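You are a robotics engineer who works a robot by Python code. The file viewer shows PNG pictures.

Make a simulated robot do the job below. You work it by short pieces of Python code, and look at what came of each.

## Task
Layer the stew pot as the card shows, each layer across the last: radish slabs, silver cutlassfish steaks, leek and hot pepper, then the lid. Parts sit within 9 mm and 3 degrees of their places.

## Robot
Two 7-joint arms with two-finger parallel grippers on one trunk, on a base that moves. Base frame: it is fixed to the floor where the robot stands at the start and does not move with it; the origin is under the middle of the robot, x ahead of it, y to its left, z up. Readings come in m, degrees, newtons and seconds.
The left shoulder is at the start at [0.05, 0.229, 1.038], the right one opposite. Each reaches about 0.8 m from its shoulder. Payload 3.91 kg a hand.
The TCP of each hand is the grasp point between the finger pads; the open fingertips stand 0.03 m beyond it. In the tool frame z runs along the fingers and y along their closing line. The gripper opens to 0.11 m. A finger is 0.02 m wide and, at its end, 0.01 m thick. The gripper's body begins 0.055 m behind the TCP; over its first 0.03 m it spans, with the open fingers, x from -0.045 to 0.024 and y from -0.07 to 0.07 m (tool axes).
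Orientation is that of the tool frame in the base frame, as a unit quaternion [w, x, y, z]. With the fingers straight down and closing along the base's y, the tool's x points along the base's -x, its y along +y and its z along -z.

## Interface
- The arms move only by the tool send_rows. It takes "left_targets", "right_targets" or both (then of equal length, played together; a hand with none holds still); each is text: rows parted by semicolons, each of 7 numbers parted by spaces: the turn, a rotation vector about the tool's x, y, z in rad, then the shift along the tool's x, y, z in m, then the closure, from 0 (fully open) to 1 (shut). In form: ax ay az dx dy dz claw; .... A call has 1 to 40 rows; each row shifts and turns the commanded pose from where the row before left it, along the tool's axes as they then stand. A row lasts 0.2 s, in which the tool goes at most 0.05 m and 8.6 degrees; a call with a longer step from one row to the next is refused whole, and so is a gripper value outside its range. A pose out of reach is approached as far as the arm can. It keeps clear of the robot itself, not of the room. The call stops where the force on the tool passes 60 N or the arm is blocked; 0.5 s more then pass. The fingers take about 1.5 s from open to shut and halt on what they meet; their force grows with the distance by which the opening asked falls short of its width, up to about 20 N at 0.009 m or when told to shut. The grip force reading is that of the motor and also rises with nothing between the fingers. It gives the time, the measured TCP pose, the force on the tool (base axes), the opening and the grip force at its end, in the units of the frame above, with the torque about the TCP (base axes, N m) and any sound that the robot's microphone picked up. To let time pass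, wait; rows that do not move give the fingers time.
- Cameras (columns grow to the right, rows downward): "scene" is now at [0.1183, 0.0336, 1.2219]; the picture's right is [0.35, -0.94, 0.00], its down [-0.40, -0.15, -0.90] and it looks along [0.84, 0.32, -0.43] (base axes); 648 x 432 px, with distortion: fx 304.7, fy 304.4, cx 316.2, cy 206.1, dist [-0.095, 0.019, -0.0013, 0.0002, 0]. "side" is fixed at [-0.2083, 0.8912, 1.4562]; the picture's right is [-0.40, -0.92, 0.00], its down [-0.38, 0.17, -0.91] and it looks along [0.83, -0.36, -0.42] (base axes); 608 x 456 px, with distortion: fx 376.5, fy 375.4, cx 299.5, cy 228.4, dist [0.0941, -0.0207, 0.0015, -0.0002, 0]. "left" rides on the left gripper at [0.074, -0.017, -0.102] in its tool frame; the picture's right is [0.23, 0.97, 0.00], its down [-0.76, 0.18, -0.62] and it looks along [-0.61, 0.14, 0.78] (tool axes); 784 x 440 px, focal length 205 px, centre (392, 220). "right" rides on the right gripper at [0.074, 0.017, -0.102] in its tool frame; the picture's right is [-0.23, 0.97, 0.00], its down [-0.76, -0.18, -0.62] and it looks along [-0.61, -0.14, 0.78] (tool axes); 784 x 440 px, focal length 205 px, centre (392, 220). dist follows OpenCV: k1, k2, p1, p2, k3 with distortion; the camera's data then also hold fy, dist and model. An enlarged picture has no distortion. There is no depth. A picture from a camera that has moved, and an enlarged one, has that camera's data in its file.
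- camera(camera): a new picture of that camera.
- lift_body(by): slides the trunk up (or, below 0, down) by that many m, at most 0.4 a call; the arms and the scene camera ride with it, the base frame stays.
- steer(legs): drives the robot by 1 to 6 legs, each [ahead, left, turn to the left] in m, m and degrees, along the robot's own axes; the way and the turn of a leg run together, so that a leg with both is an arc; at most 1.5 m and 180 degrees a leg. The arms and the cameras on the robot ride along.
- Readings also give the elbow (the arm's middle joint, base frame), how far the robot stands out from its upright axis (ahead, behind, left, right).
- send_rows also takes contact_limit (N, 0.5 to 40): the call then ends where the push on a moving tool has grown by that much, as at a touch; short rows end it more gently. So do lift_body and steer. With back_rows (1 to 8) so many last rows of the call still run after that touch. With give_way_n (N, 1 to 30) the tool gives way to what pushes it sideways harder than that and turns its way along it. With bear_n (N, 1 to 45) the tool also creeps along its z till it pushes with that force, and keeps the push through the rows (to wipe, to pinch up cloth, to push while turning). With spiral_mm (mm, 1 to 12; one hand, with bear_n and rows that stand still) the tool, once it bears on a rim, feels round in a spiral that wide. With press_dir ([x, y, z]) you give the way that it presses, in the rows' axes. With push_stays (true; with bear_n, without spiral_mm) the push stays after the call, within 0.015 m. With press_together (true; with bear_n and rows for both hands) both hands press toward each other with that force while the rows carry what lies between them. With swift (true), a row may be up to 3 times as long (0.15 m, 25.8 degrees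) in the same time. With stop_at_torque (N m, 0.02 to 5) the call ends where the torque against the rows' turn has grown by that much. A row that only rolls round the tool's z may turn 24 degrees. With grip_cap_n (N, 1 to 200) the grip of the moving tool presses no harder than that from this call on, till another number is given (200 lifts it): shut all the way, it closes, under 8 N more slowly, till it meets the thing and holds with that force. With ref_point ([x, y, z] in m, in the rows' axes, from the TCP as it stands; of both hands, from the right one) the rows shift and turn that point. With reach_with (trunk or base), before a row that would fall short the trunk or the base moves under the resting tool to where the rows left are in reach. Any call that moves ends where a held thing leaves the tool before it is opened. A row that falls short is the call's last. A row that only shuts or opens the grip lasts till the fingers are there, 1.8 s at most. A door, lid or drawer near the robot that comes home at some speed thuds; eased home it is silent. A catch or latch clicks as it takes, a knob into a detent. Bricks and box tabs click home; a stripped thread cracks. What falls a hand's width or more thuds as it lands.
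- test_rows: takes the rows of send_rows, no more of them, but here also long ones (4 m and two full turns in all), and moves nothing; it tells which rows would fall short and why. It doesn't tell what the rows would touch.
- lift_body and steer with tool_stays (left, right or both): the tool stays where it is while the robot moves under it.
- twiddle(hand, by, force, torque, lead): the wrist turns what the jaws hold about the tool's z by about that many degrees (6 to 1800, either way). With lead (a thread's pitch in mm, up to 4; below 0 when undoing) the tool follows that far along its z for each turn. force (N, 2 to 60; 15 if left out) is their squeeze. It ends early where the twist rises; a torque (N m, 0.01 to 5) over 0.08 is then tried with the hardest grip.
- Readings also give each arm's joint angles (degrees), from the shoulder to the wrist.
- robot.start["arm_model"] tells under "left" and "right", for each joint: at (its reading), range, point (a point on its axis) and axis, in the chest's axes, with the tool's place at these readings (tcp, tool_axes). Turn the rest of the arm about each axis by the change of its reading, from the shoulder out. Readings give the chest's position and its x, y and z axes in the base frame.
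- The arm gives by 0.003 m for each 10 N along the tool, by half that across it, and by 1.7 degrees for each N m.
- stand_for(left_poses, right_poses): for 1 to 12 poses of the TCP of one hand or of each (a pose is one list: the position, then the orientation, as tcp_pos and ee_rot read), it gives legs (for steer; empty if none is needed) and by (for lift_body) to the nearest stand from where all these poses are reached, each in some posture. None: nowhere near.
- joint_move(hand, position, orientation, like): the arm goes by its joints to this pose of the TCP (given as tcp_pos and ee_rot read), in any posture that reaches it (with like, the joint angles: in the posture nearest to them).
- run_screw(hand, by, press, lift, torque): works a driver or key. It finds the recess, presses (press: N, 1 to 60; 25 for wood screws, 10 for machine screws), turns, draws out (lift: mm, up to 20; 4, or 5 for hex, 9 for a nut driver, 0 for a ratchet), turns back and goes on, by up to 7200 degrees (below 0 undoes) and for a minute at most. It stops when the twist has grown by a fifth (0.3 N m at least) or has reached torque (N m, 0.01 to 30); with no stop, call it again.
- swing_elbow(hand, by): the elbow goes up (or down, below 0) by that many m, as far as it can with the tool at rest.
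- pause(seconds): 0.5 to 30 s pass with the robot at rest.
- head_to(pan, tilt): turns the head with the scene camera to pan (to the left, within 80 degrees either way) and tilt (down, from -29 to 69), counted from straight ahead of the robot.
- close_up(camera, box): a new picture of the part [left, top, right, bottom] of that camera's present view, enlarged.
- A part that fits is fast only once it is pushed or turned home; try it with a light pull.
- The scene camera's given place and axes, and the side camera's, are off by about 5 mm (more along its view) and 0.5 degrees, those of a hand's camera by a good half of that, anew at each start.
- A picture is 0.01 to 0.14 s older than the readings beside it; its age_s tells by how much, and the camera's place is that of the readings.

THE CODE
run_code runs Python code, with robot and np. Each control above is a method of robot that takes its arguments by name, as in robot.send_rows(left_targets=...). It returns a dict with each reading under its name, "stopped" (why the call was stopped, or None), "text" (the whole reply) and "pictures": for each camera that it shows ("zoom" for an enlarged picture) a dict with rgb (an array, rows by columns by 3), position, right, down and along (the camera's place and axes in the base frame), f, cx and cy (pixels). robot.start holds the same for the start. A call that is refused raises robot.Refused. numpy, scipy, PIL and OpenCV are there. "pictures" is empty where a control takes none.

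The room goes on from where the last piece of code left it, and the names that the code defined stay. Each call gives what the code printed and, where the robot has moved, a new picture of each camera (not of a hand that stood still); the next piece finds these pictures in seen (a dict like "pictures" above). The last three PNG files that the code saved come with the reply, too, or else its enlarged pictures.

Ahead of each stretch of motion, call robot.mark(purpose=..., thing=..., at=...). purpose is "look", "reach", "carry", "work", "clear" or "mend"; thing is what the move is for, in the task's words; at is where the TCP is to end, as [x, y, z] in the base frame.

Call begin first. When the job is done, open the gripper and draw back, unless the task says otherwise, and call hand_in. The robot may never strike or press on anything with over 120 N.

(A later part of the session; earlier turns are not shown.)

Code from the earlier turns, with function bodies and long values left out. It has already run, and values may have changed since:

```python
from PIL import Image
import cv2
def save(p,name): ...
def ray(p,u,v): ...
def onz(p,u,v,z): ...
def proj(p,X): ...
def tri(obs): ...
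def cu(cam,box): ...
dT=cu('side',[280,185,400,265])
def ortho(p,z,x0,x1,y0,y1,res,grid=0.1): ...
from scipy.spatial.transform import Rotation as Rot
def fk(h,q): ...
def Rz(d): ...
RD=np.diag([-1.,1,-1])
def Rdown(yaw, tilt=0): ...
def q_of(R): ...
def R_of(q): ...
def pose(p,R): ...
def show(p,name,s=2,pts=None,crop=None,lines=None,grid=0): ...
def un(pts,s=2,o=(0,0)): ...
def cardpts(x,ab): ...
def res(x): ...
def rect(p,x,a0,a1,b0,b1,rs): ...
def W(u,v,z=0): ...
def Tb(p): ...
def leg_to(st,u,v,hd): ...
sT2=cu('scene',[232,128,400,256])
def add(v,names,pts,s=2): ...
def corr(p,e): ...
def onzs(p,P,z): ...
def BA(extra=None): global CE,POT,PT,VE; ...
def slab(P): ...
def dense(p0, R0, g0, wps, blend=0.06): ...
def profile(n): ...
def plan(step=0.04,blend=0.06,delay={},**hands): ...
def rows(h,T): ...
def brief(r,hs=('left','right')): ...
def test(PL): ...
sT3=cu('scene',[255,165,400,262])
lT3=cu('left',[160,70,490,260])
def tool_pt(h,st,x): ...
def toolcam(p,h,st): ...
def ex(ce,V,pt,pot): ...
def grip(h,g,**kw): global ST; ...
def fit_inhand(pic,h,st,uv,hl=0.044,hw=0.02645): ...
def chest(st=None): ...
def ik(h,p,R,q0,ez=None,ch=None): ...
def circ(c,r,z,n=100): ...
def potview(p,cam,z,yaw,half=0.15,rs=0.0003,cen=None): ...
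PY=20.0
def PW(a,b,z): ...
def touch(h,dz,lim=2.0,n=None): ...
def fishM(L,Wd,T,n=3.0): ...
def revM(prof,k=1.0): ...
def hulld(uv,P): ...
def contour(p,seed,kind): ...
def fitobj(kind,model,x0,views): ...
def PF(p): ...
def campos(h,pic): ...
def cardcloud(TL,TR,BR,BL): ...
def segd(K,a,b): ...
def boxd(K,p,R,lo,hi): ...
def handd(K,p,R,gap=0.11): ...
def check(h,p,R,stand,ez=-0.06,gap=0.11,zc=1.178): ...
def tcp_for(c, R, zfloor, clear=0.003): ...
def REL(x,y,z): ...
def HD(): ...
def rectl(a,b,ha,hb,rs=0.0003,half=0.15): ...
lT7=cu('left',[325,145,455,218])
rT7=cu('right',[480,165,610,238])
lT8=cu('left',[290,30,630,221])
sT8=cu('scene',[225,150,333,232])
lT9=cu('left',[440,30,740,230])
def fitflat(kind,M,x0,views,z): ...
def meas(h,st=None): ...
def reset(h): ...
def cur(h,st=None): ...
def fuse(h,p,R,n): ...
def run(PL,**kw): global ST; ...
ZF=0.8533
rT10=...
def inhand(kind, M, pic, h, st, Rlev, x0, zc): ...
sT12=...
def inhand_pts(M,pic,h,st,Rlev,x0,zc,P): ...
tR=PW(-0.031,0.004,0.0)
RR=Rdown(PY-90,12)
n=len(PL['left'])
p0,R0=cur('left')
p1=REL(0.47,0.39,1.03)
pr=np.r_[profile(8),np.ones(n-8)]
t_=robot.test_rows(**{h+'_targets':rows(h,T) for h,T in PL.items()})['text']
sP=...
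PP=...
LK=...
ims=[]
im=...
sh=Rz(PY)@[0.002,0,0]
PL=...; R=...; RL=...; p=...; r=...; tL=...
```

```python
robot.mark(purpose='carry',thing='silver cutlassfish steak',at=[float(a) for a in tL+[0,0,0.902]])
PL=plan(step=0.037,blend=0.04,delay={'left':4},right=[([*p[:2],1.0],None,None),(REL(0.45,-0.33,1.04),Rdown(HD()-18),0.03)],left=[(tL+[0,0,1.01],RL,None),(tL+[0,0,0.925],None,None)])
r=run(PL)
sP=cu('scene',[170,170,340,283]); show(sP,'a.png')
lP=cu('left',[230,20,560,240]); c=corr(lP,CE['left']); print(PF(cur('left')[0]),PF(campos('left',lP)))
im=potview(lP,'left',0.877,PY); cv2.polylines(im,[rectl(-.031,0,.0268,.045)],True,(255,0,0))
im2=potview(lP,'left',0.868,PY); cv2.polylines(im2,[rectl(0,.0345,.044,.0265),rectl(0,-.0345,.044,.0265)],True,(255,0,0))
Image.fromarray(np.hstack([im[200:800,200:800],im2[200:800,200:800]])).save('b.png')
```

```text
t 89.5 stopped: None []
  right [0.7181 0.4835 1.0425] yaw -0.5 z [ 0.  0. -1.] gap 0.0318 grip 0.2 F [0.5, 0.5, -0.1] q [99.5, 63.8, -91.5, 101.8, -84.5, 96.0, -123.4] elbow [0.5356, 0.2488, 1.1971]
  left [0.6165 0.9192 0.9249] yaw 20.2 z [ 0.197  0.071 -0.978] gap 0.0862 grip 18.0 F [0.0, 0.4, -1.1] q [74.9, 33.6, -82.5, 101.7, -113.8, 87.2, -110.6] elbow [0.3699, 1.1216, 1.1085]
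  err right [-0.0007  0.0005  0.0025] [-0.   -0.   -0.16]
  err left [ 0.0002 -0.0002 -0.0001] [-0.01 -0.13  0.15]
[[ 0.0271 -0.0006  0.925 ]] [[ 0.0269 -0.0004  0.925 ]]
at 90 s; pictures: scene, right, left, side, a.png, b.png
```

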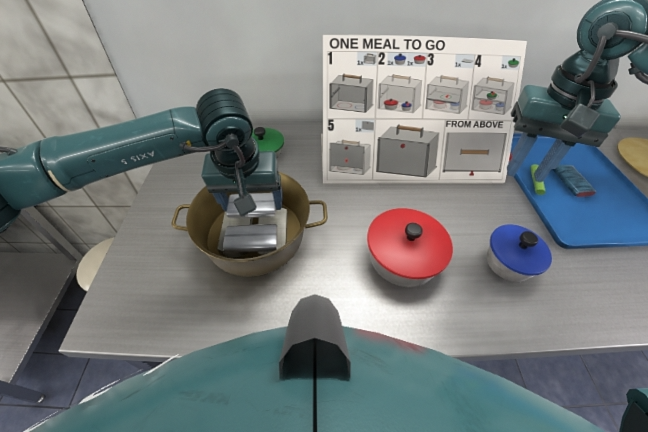

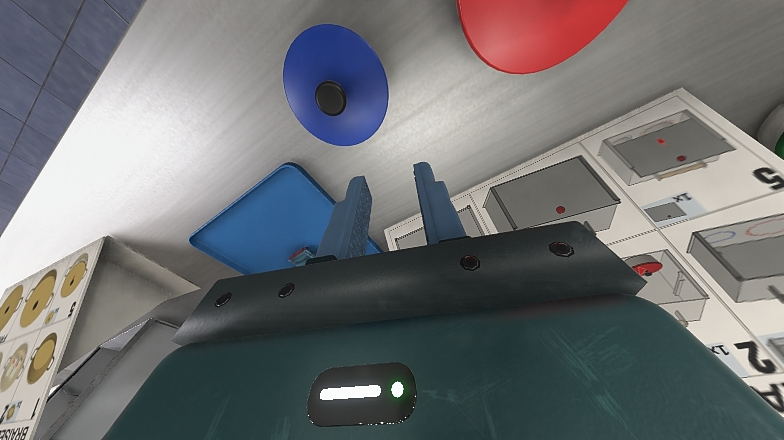

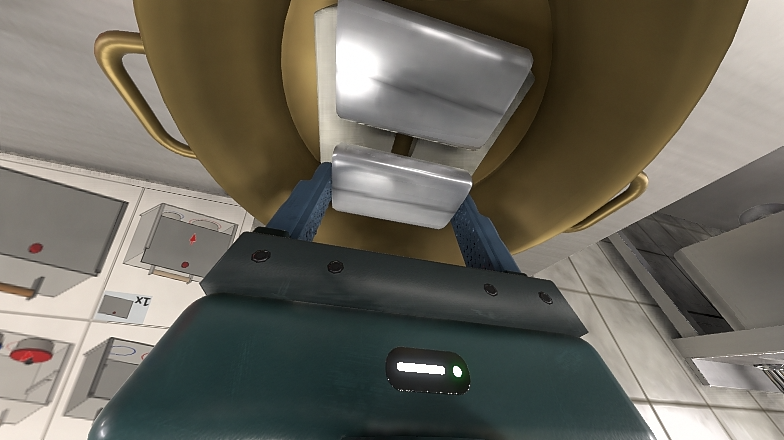

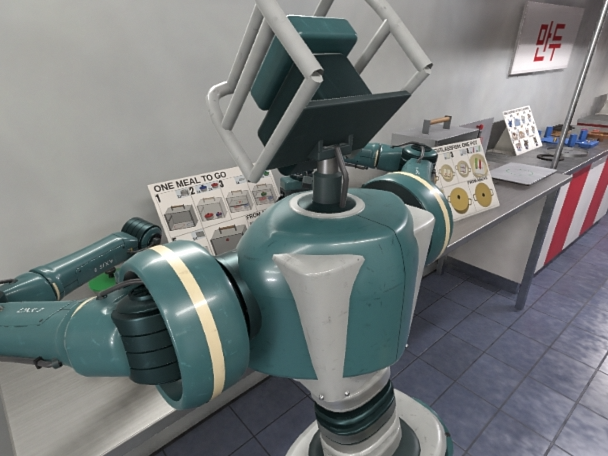

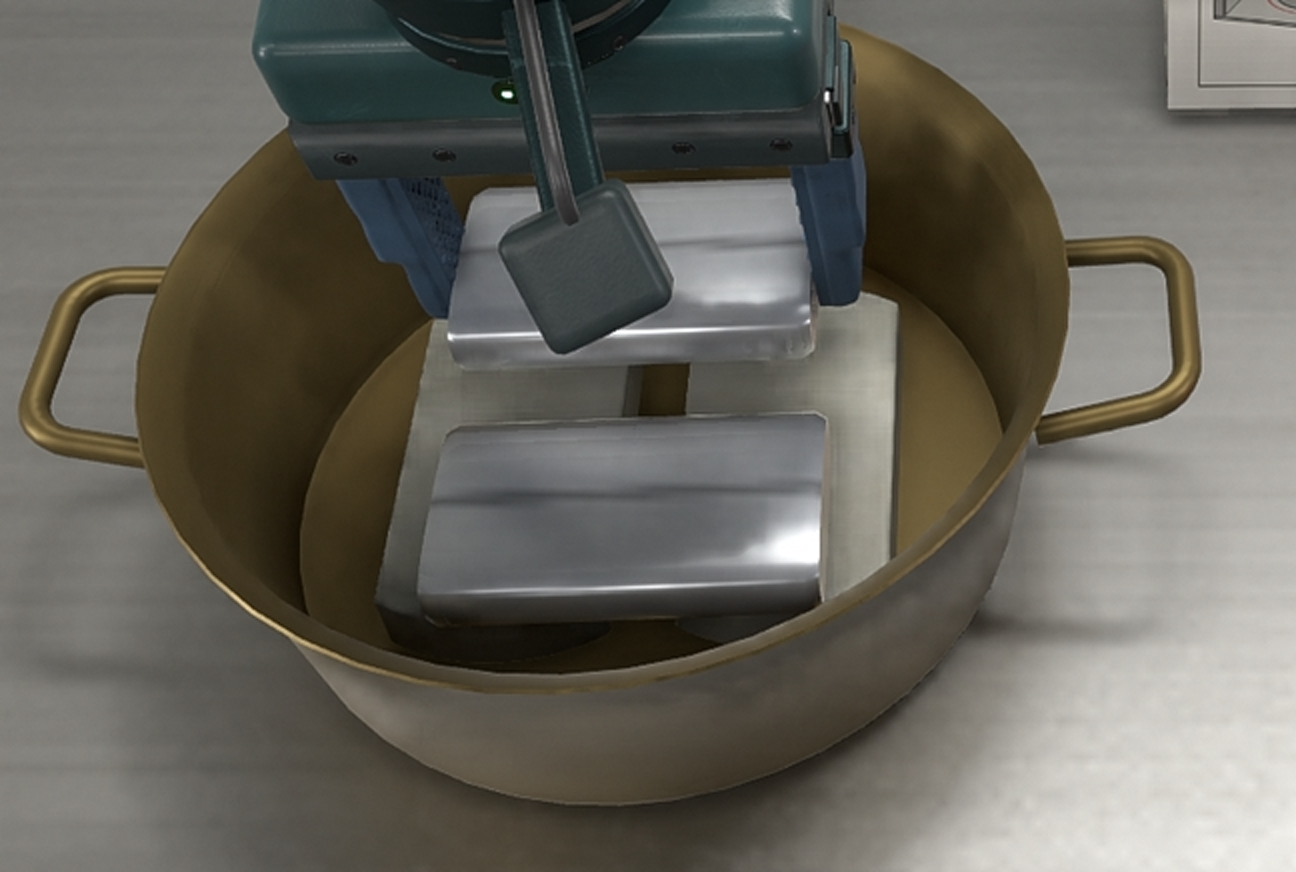

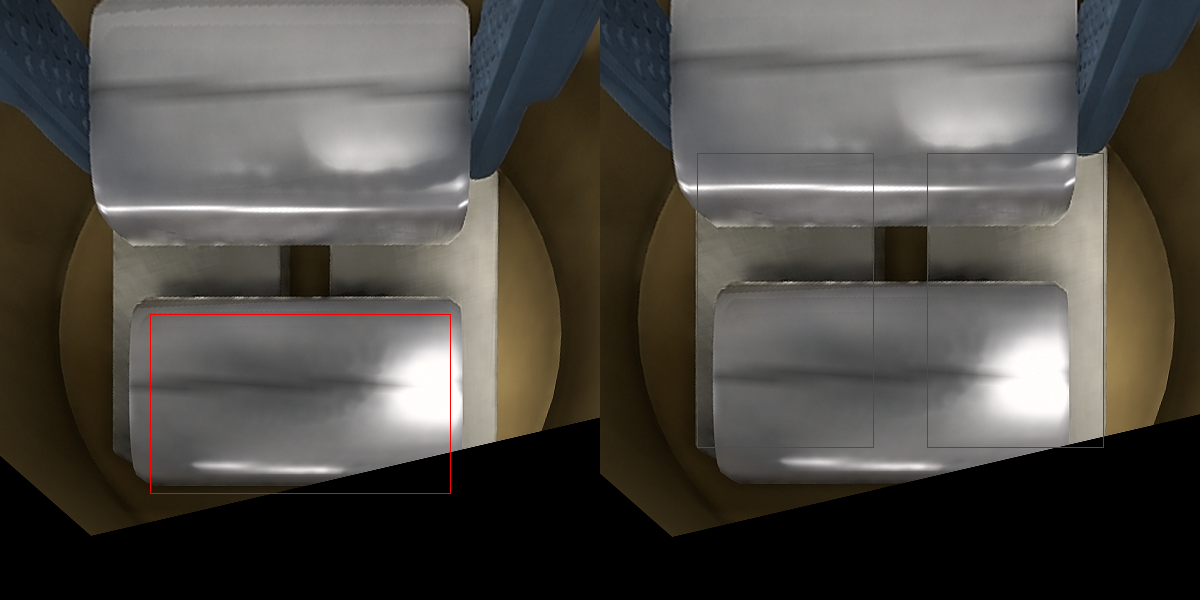

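```python
tL=PW(0.028,-0.0005,0.9018)
r=run(plan(step=0.009,left=[(tL,RL,None)]))
sP=cu('scene',[200,185,308,257]); show(sP,'a.png')
```

```text
t 90.7 stopped: None []
  left [0.6174 0.9194 0.9037] yaw 19.9 z [ 0.2    0.071 -0.977] gap 0.0862 grip 18.8 F [-1.3, 0.4, 4.5] q [73.0, 33.3, -83.8, 100.4, -115.8, 84.9, -110.8] elbow [0.3649, 1.1188, 1.0973]
  err left [ 0.0002 -0.0003  0.0019] [ 0.03 -0.24 -0.08]
at 91 s; pictures: scene, left, side, a.png
```

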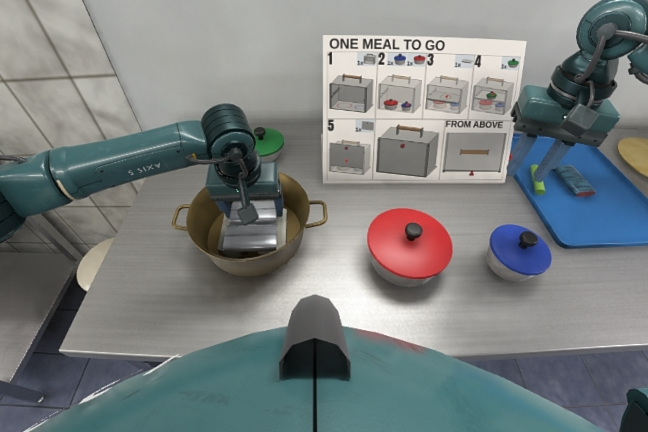

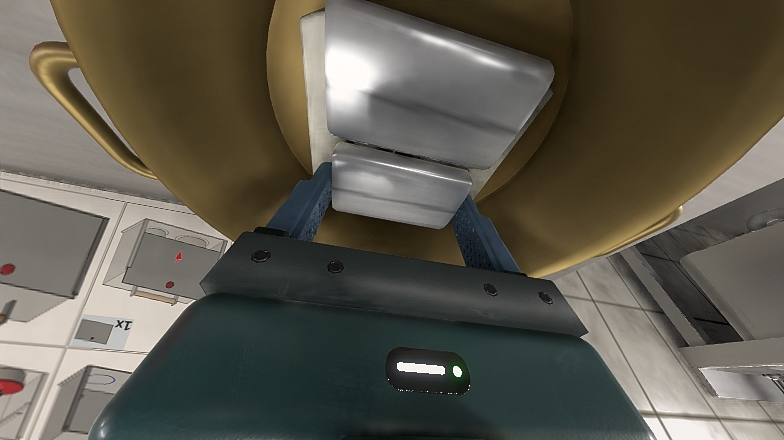

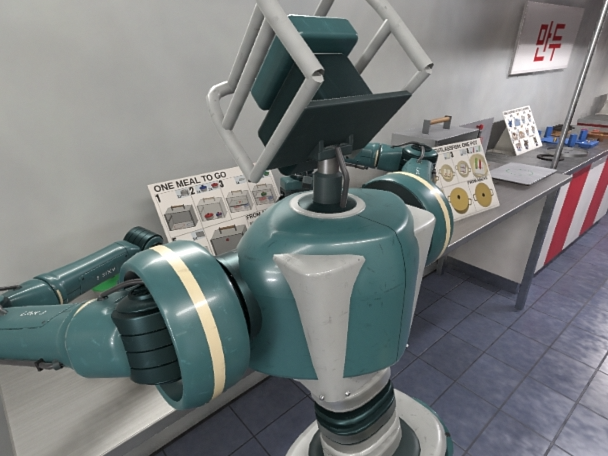

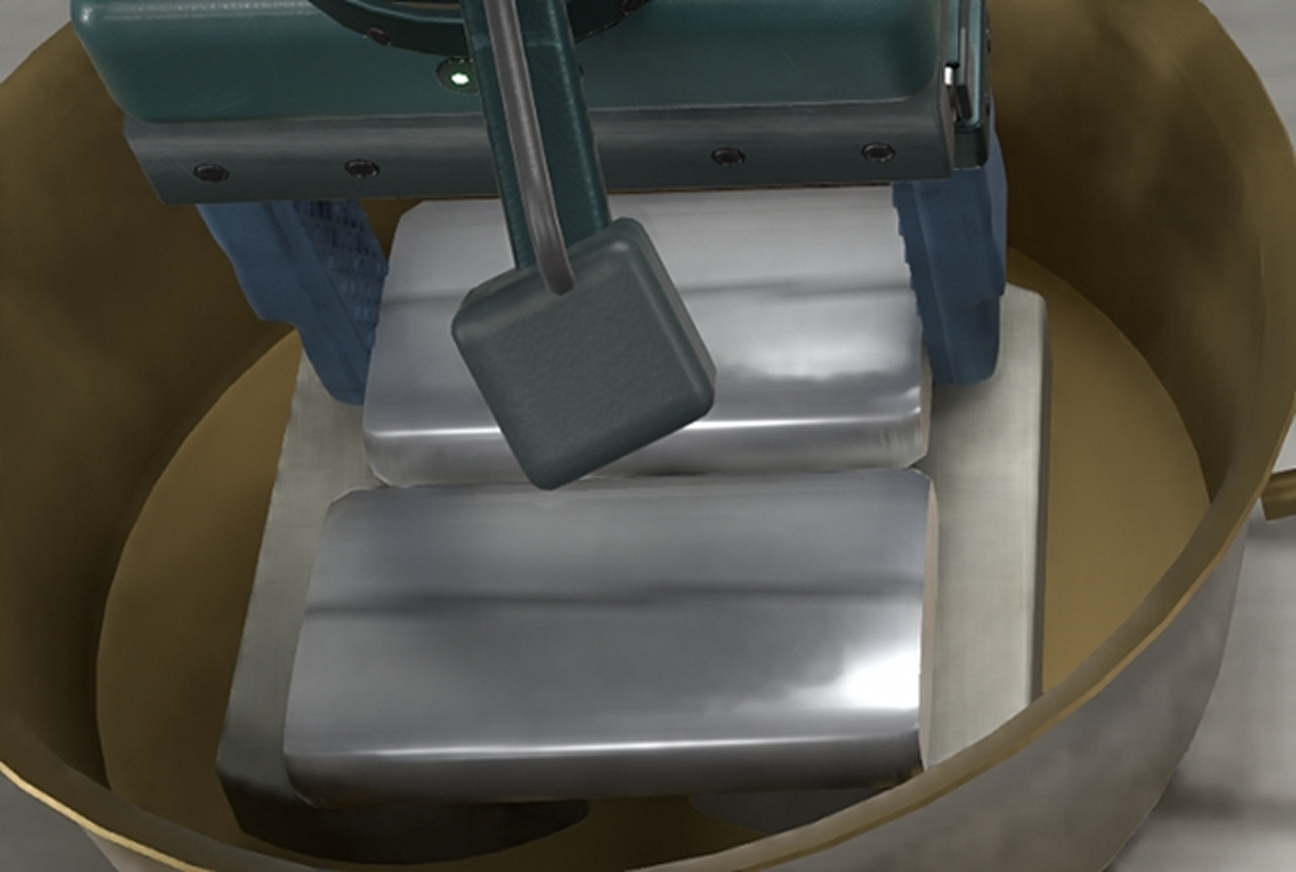

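```python
robot.mark(purpose='clear',thing='silver cutlassfish steak',at=[float(a) for a in REL(0.45,-0.10,1.03)])
p,R=cur('left')
r=run({'left':[(p+[0,0,.0022],R,0),(p+[0,0,.0025],R,0),(p+[0,0,.0025],R,0.103)]})
if r['left_finger_gap']>0.098:
    p,R=cur('left')
    r=run(plan(step=0.035,blend=0.04,left=[([*p[:2],1.0],None,None),(REL(0.45,-0.10,1.03),Rdown(HD()-28.6,8),0.042)]))
    sP=cu('scene',[170,170,340,283]); show(sP,'a.png')
    im=potview(sP,'scene',0.887,PY); cv2.polylines(im,[rectl(-.031,0,.0268,.045),rectl(.031,0,.0268,.045)],True,(255,0,0)); Image.fromarray(im[200:800,200:800]).save('b.png')
def Rpep(yaw,roll): return Rz(yaw)@Rot.from_euler('x',roll,degrees=True).as_matrix()@RD
RPP=Rpep(PP[3],3); print(RPP[:,2])
ax=Rz(PP[3])[:,0]; gPP=np.r_[PP[:2],0.885]+ax*0.027
RLK=Rdown(LK[3],8); gLK=tcp_for([*LK[:2],0.861],RLK,ZF,0.0008)
for stand in [(0.485,0.13,9),(0.485,0.14,10),(0.48,0.14,11)]:
    print(stand);check('left',gLK,RLK,stand,gap=.04);check('right',gPP,RPP,stand,ez=-0.045,gap=.03)
```

```text
t 91.6 stopped: None []
  left [0.6178 0.919  0.9036] yaw 20.2 z [ 0.197  0.071 -0.978] gap 0.1034 grip 0.0 F [1.0, 0.0, 0.4] q [73.0, 33.1, -83.8, 100.2, -115.8, 85.0, -110.8] elbow [0.3641, 1.1188, 1.096]
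  err left [ 0.0005 -0.0006 -0.0012] [-0.02 -0.07  0.17]
t 94.7 stopped: None []
  left [0.6503 0.7    1.0259] yaw -10.9 z [ 0.136 -0.023 -0.99 ] gap 0.0409 grip 0.1 F [1.3, -0.6, -0.9] q [87.8, -1.9, -79.8, 79.1, -100.5, 94.8, -129.1] elbow [0.4695, 0.9574, 1.1666]
  err left [ 0.0017 -0.0018 -0.0041] [ 0.19  0.03 -0.02]
[-0.0078  0.0518 -0.9986]
(0.485, 0.13, 9)
left q [  79.  -14.  -95.   56. -103.   76. -137.] err 0.0000 reach 0.558 clear elbow 0.222 fore 0.105 hand 0.026
right q [  82.   14.  -96.   43.  -87.   77. -133.] err 0.0000 reach 0.582 clear elbow 0.181 fore 0.022 hand 0.003
(0.485, 0.14, 10)
left q [  79.  -18.  -95.   52. -103.   76. -138.] err 0.0000 reach 0.567 clear elbow 0.228 fore 0.105 hand 0.026
right q [  82.   18.  -95.   47.  -88.   77. -132.] err 0.0000 reach 0.575 clear elbow 0.177 fore 0.022 hand 0.003
(0.48, 0.14, 11)
left q [  78.  -20.  -95.   48. -103.   76. -141.] err 0.0000 reach 0.574 clear elbow 0.237 fore 0.105 hand 0.026
right q [  82.   19.  -95.   47.  -88.   77. -132.] err 0.0000 reach 0.576 clear elbow 0.179 fore 0.022 hand 0.003
at 95 s; pictures: scene, left, side, a.png, b.png
```

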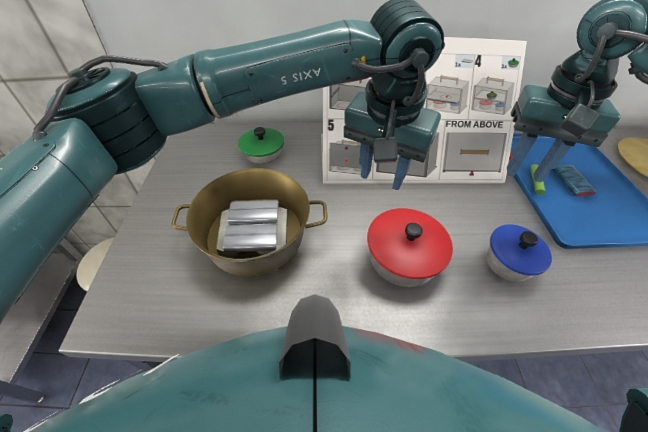

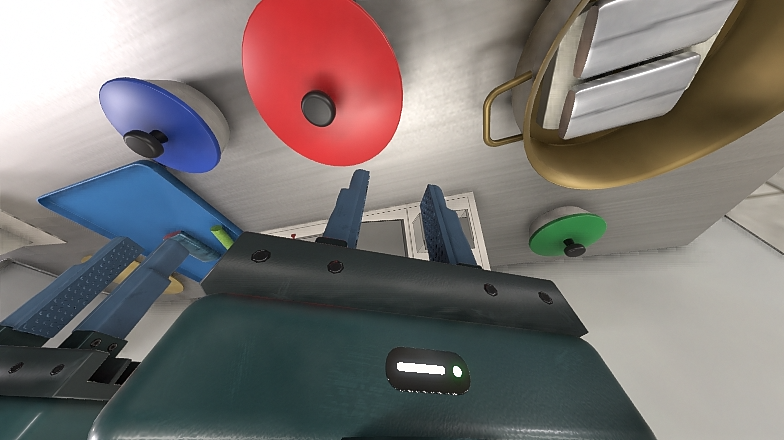

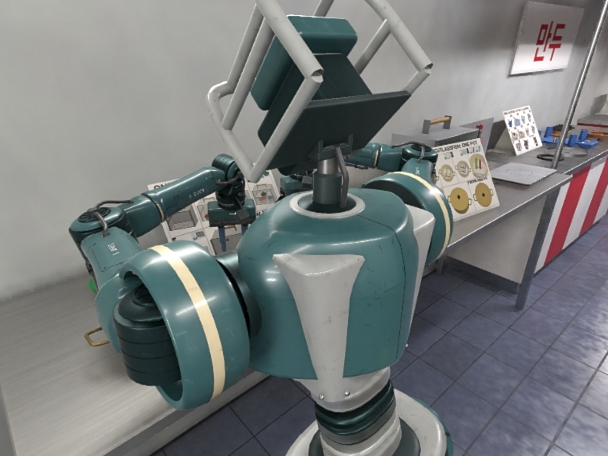

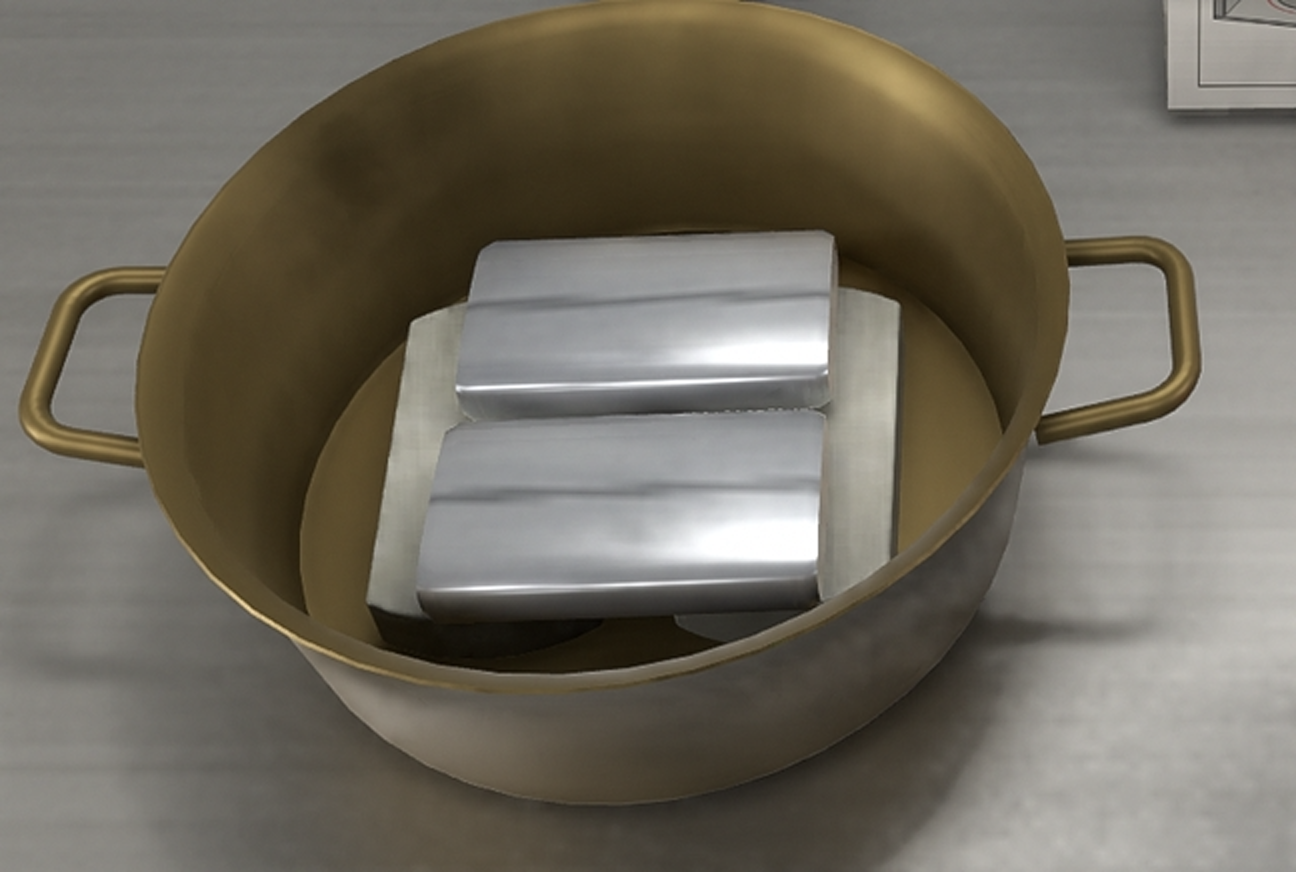

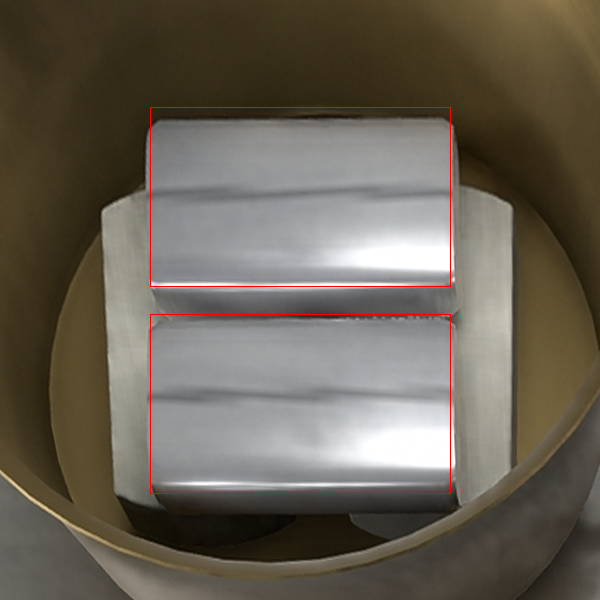

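```python
sQ=cu('scene',[198,188,306,260]); show(sQ,'a.png')
im=potview(sQ,'scene',0.8695,PY,half=0.075,rs=0.000125).copy()
cv2.polylines(im,[rectl(0,.032,.044,.0265,0.000125,0.075),rectl(0,-.032,.044,.0265,0.000125,0.075)],True,(255,0,0)); Image.fromarray(im[150:1050]).save('b.png')
im=potview(sP,'scene',0.9095,PY)[350:651].copy()
for y in (50,150,250): cv2.line(im,(0,y),(1000,y),(255,0,0),1)
for x in (40,500,960): cv2.line(im,(x,0),(x,300),(255,0,0),1)
Image.fromarray(im).save('c.png')
```

```text
at 95 s; pictures: a.png, b.png, c.png
```

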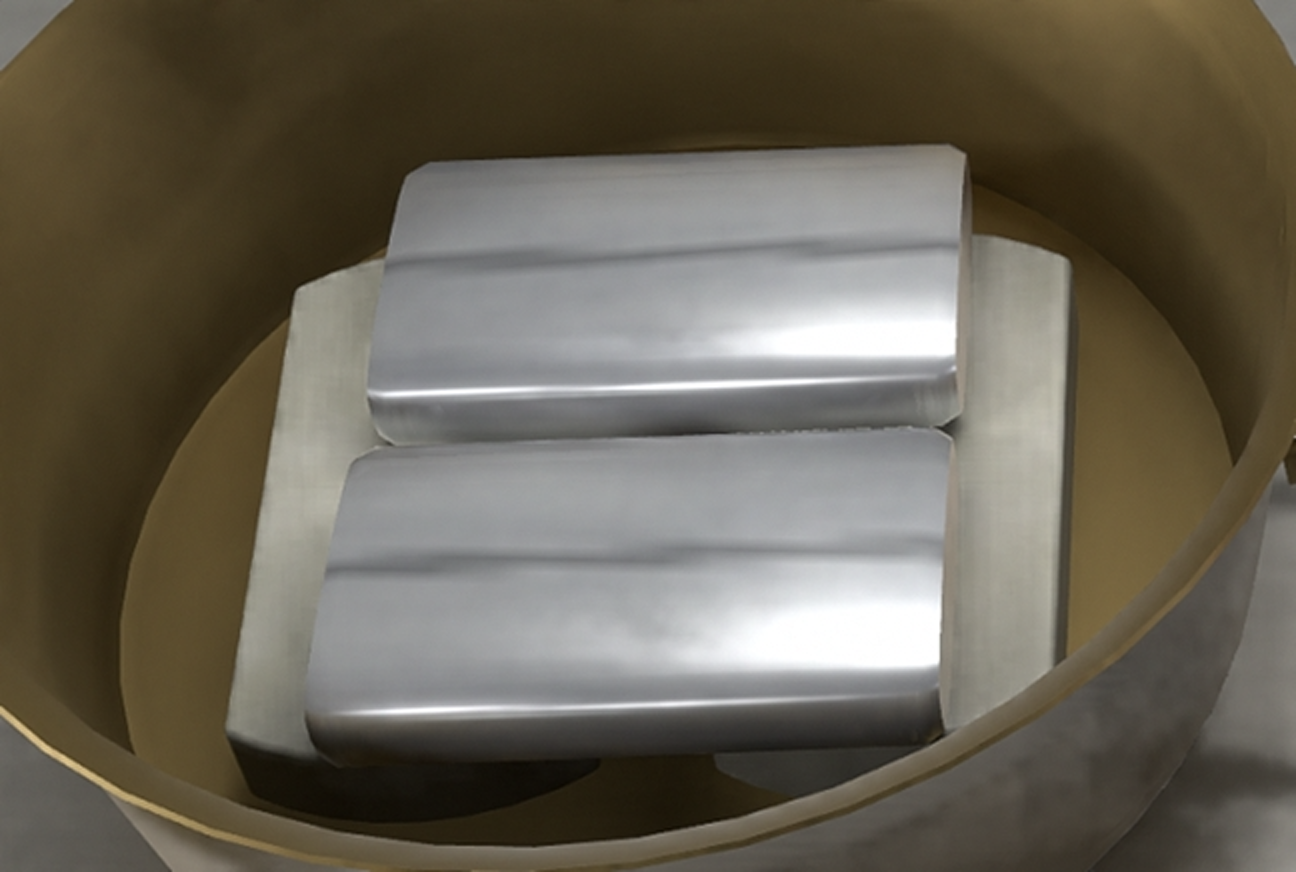

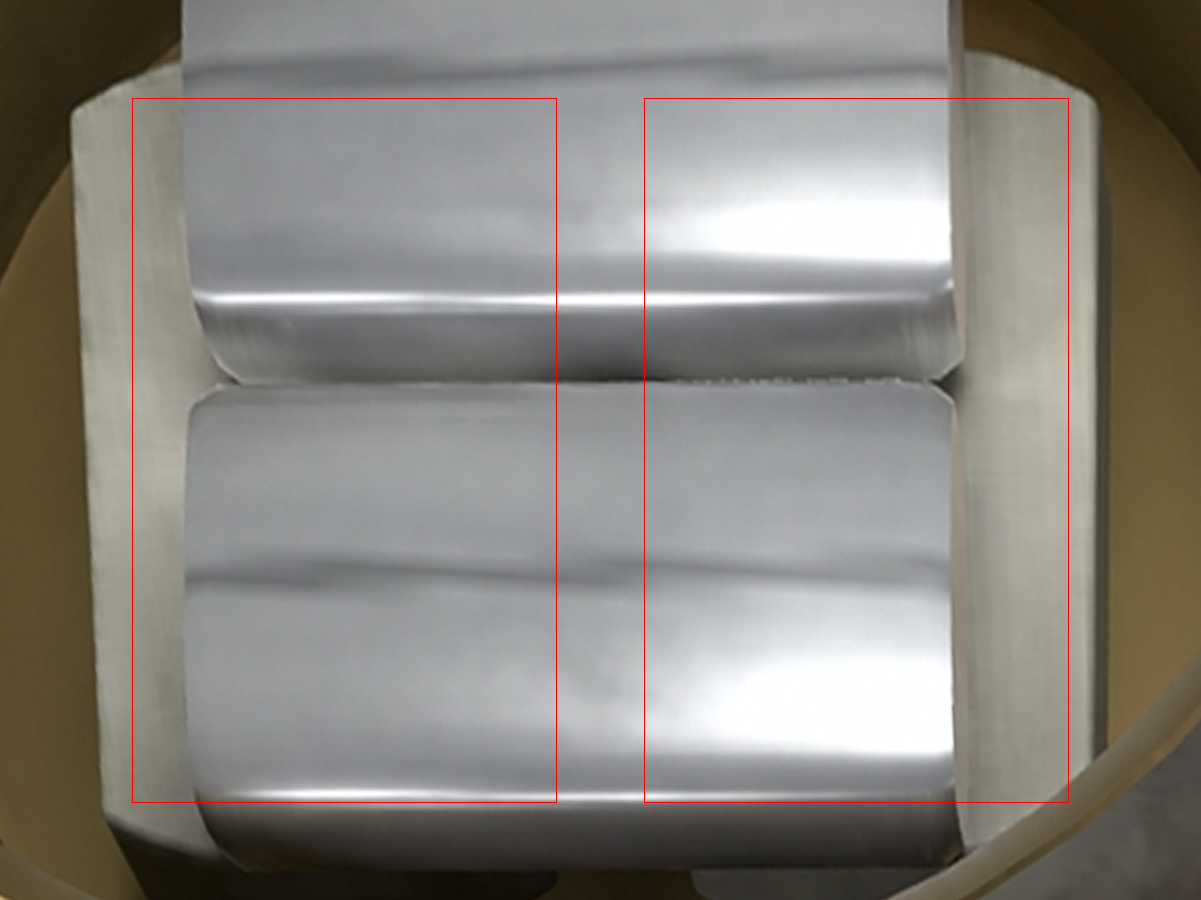

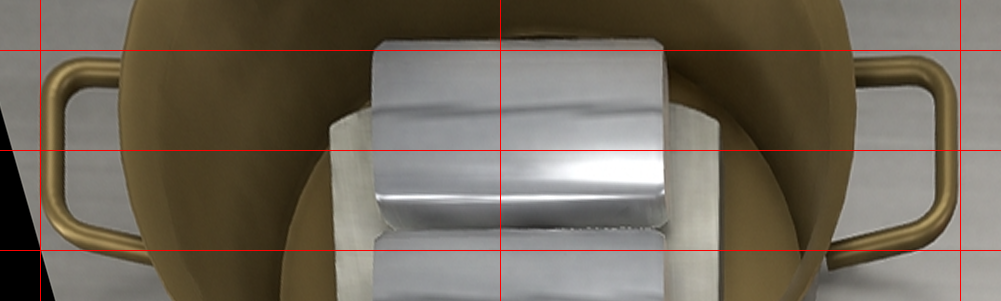

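```python
RN=Rpep(PY,3)
def tipT(a,b,z): return PW(a,b,z)-RN[:,2]*0.03
robot.mark(purpose='mend',thing='radish slab',at=[float(x) for x in tipT(0.009,0.0705,0.8625)])
PL=plan(step=0.035,blend=0.04,left=[(tipT(0.009,0.07,0.985),RN,0.0),(tipT(0.009,0.0765,0.882),None,None)])
t_=robot.test_rows(left_targets=rows('left',PL['left']))['text'];print(t_)
r=run(PL)
lP=cu('left',[230,20,560,240]); c=corr(lP,CE['left']); print(PF(cur('left')[0]+RN[:,2]*.03),PF(campos('left',lP)+RN[:,2]*.03))
fp=[proj(c,np.array([PW(.009+x,.0776+y,z) for x,y in[(.01,.0102),(.01,-.0102),(-.01,-.0102),(-.01,.0102),(.01,.0102)]])) for z in(0.8695,)]
show(lP,'a.png',lines=fp+[proj(c,circ(POT,0.09,0.852)[5:45])])
sQ=cu('scene',[180,188,288,260]); show(sQ,'b.png')
```

```text
every row is in reach
t 97.9 stopped: None []
  left [0.5726 0.9862 0.913 ] yaw 19.8 z [-0.018  0.054 -0.998] gap 0.0001 grip 16.1 F [-0.2, -0.5, 0.0] q [74.4, 42.1, -82.6, 99.6, -103.6, 91.5, -121.2] elbow [0.3305, 1.1467, 1.1141]
  err left [-0.001   0.0021  0.001 ] [ 0.26 -0.01 -0.19]
[[0.009  0.0771 0.8823]] [[0.0099 0.0772 0.8843]]
at 98 s; pictures: scene, left, side, a.png, b.png
```

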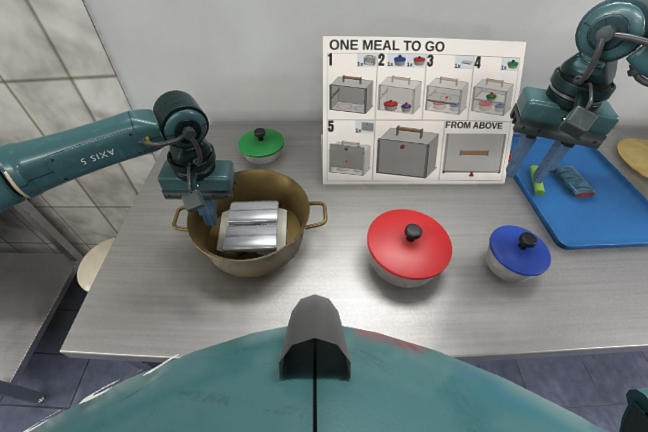

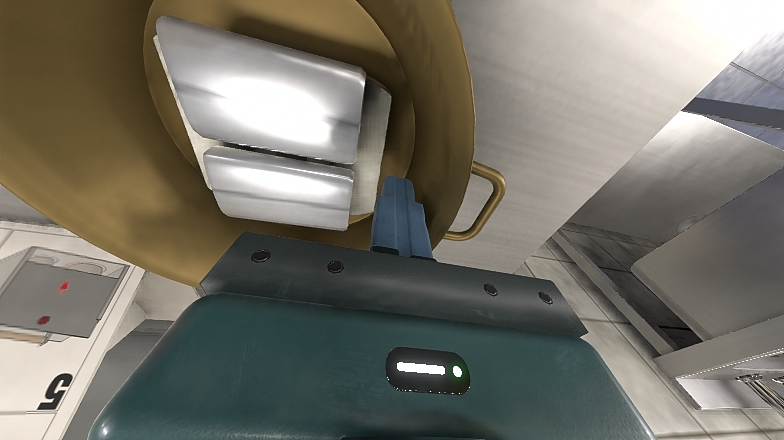

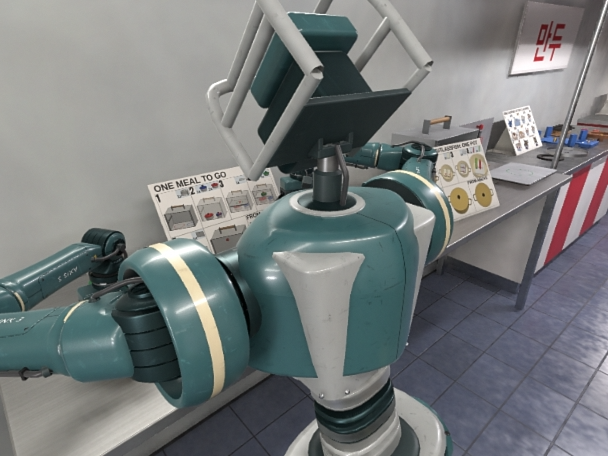

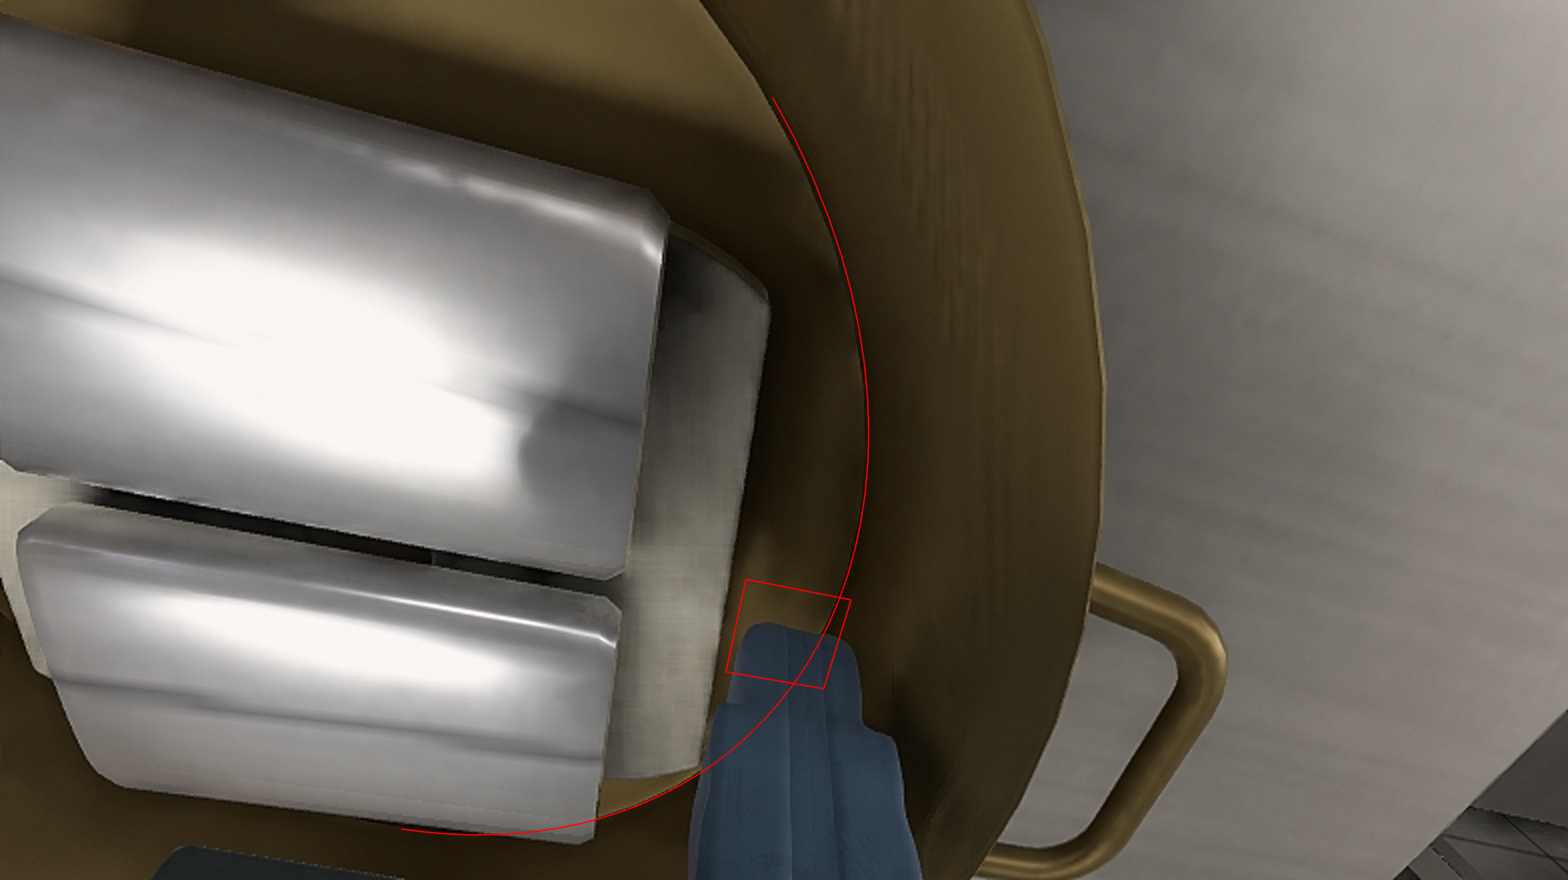

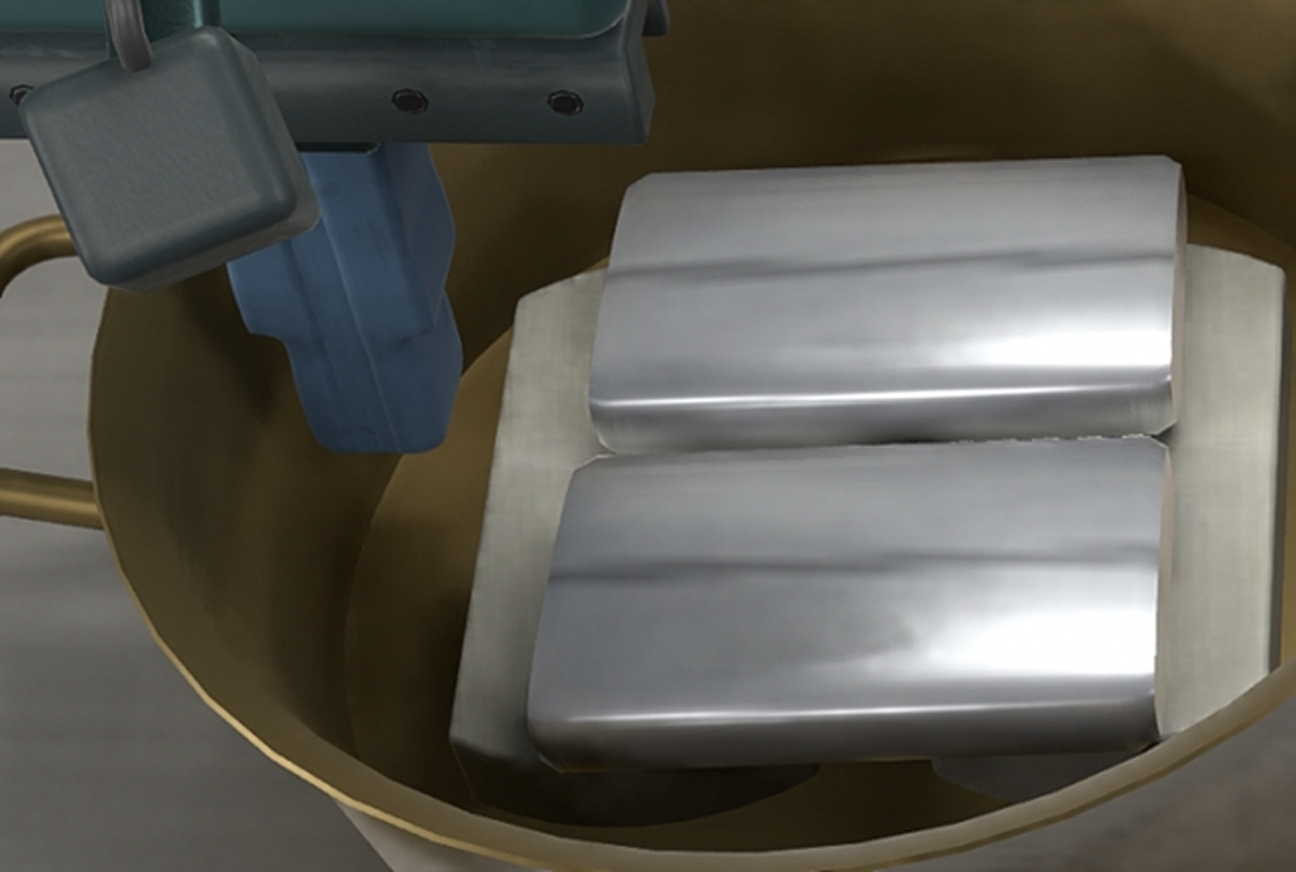

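```python
def edge(c,uv,z=0.8695):
    E=PF(onzs(c,un(uv),z)); d=E[-1]-E[0]; print(E[:,:2].tolist().__repr__() if 0 else E[:,:2],'yaw %.2f'%np.degrees(np.arctan2(d[1],d[0])))
edge(c,[(770,305),(698,766)])
T=[(tipT(a,b,z),RN,0) for a,b,z in[(.010,.077,.878),(.012,.077,.873),(.013,.077,.868),(.014,.0768,.8645),(.014,.076,.8625),(.014,.0748,.862),(.014,.0736,.862),(.014,.0724,.862),(.014,.0712,.862)]]
r=run({'left':T},contact_limit=5)
lP=cu('left',[230,20,560,240]); c=corr(lP,CE['left']); show(lP,'a.png')
sQ=cu('scene',[180,188,288,260]); show(sQ,'b.png')
```

```text
[[-0.0449  0.0621]
 [ 0.0434  0.066 ]] yaw 2.51
t 100.0 stopped: None []
  left [0.5792 0.9821 0.8904] yaw 19.8 z [-0.018  0.054 -0.998] gap 0.0001 grip 15.3 F [-0.7, 1.0, 0.6] q [72.5, 40.4, -83.7, 97.2, -105.6, 89.2, -121.4] elbow [0.3372, 1.1439, 1.103]
  err left [-0.0009  0.0013 -0.0016] [ 0.26 -0.01 -0.19]
at 100 s; pictures: scene, left, side, a.png, b.png
```

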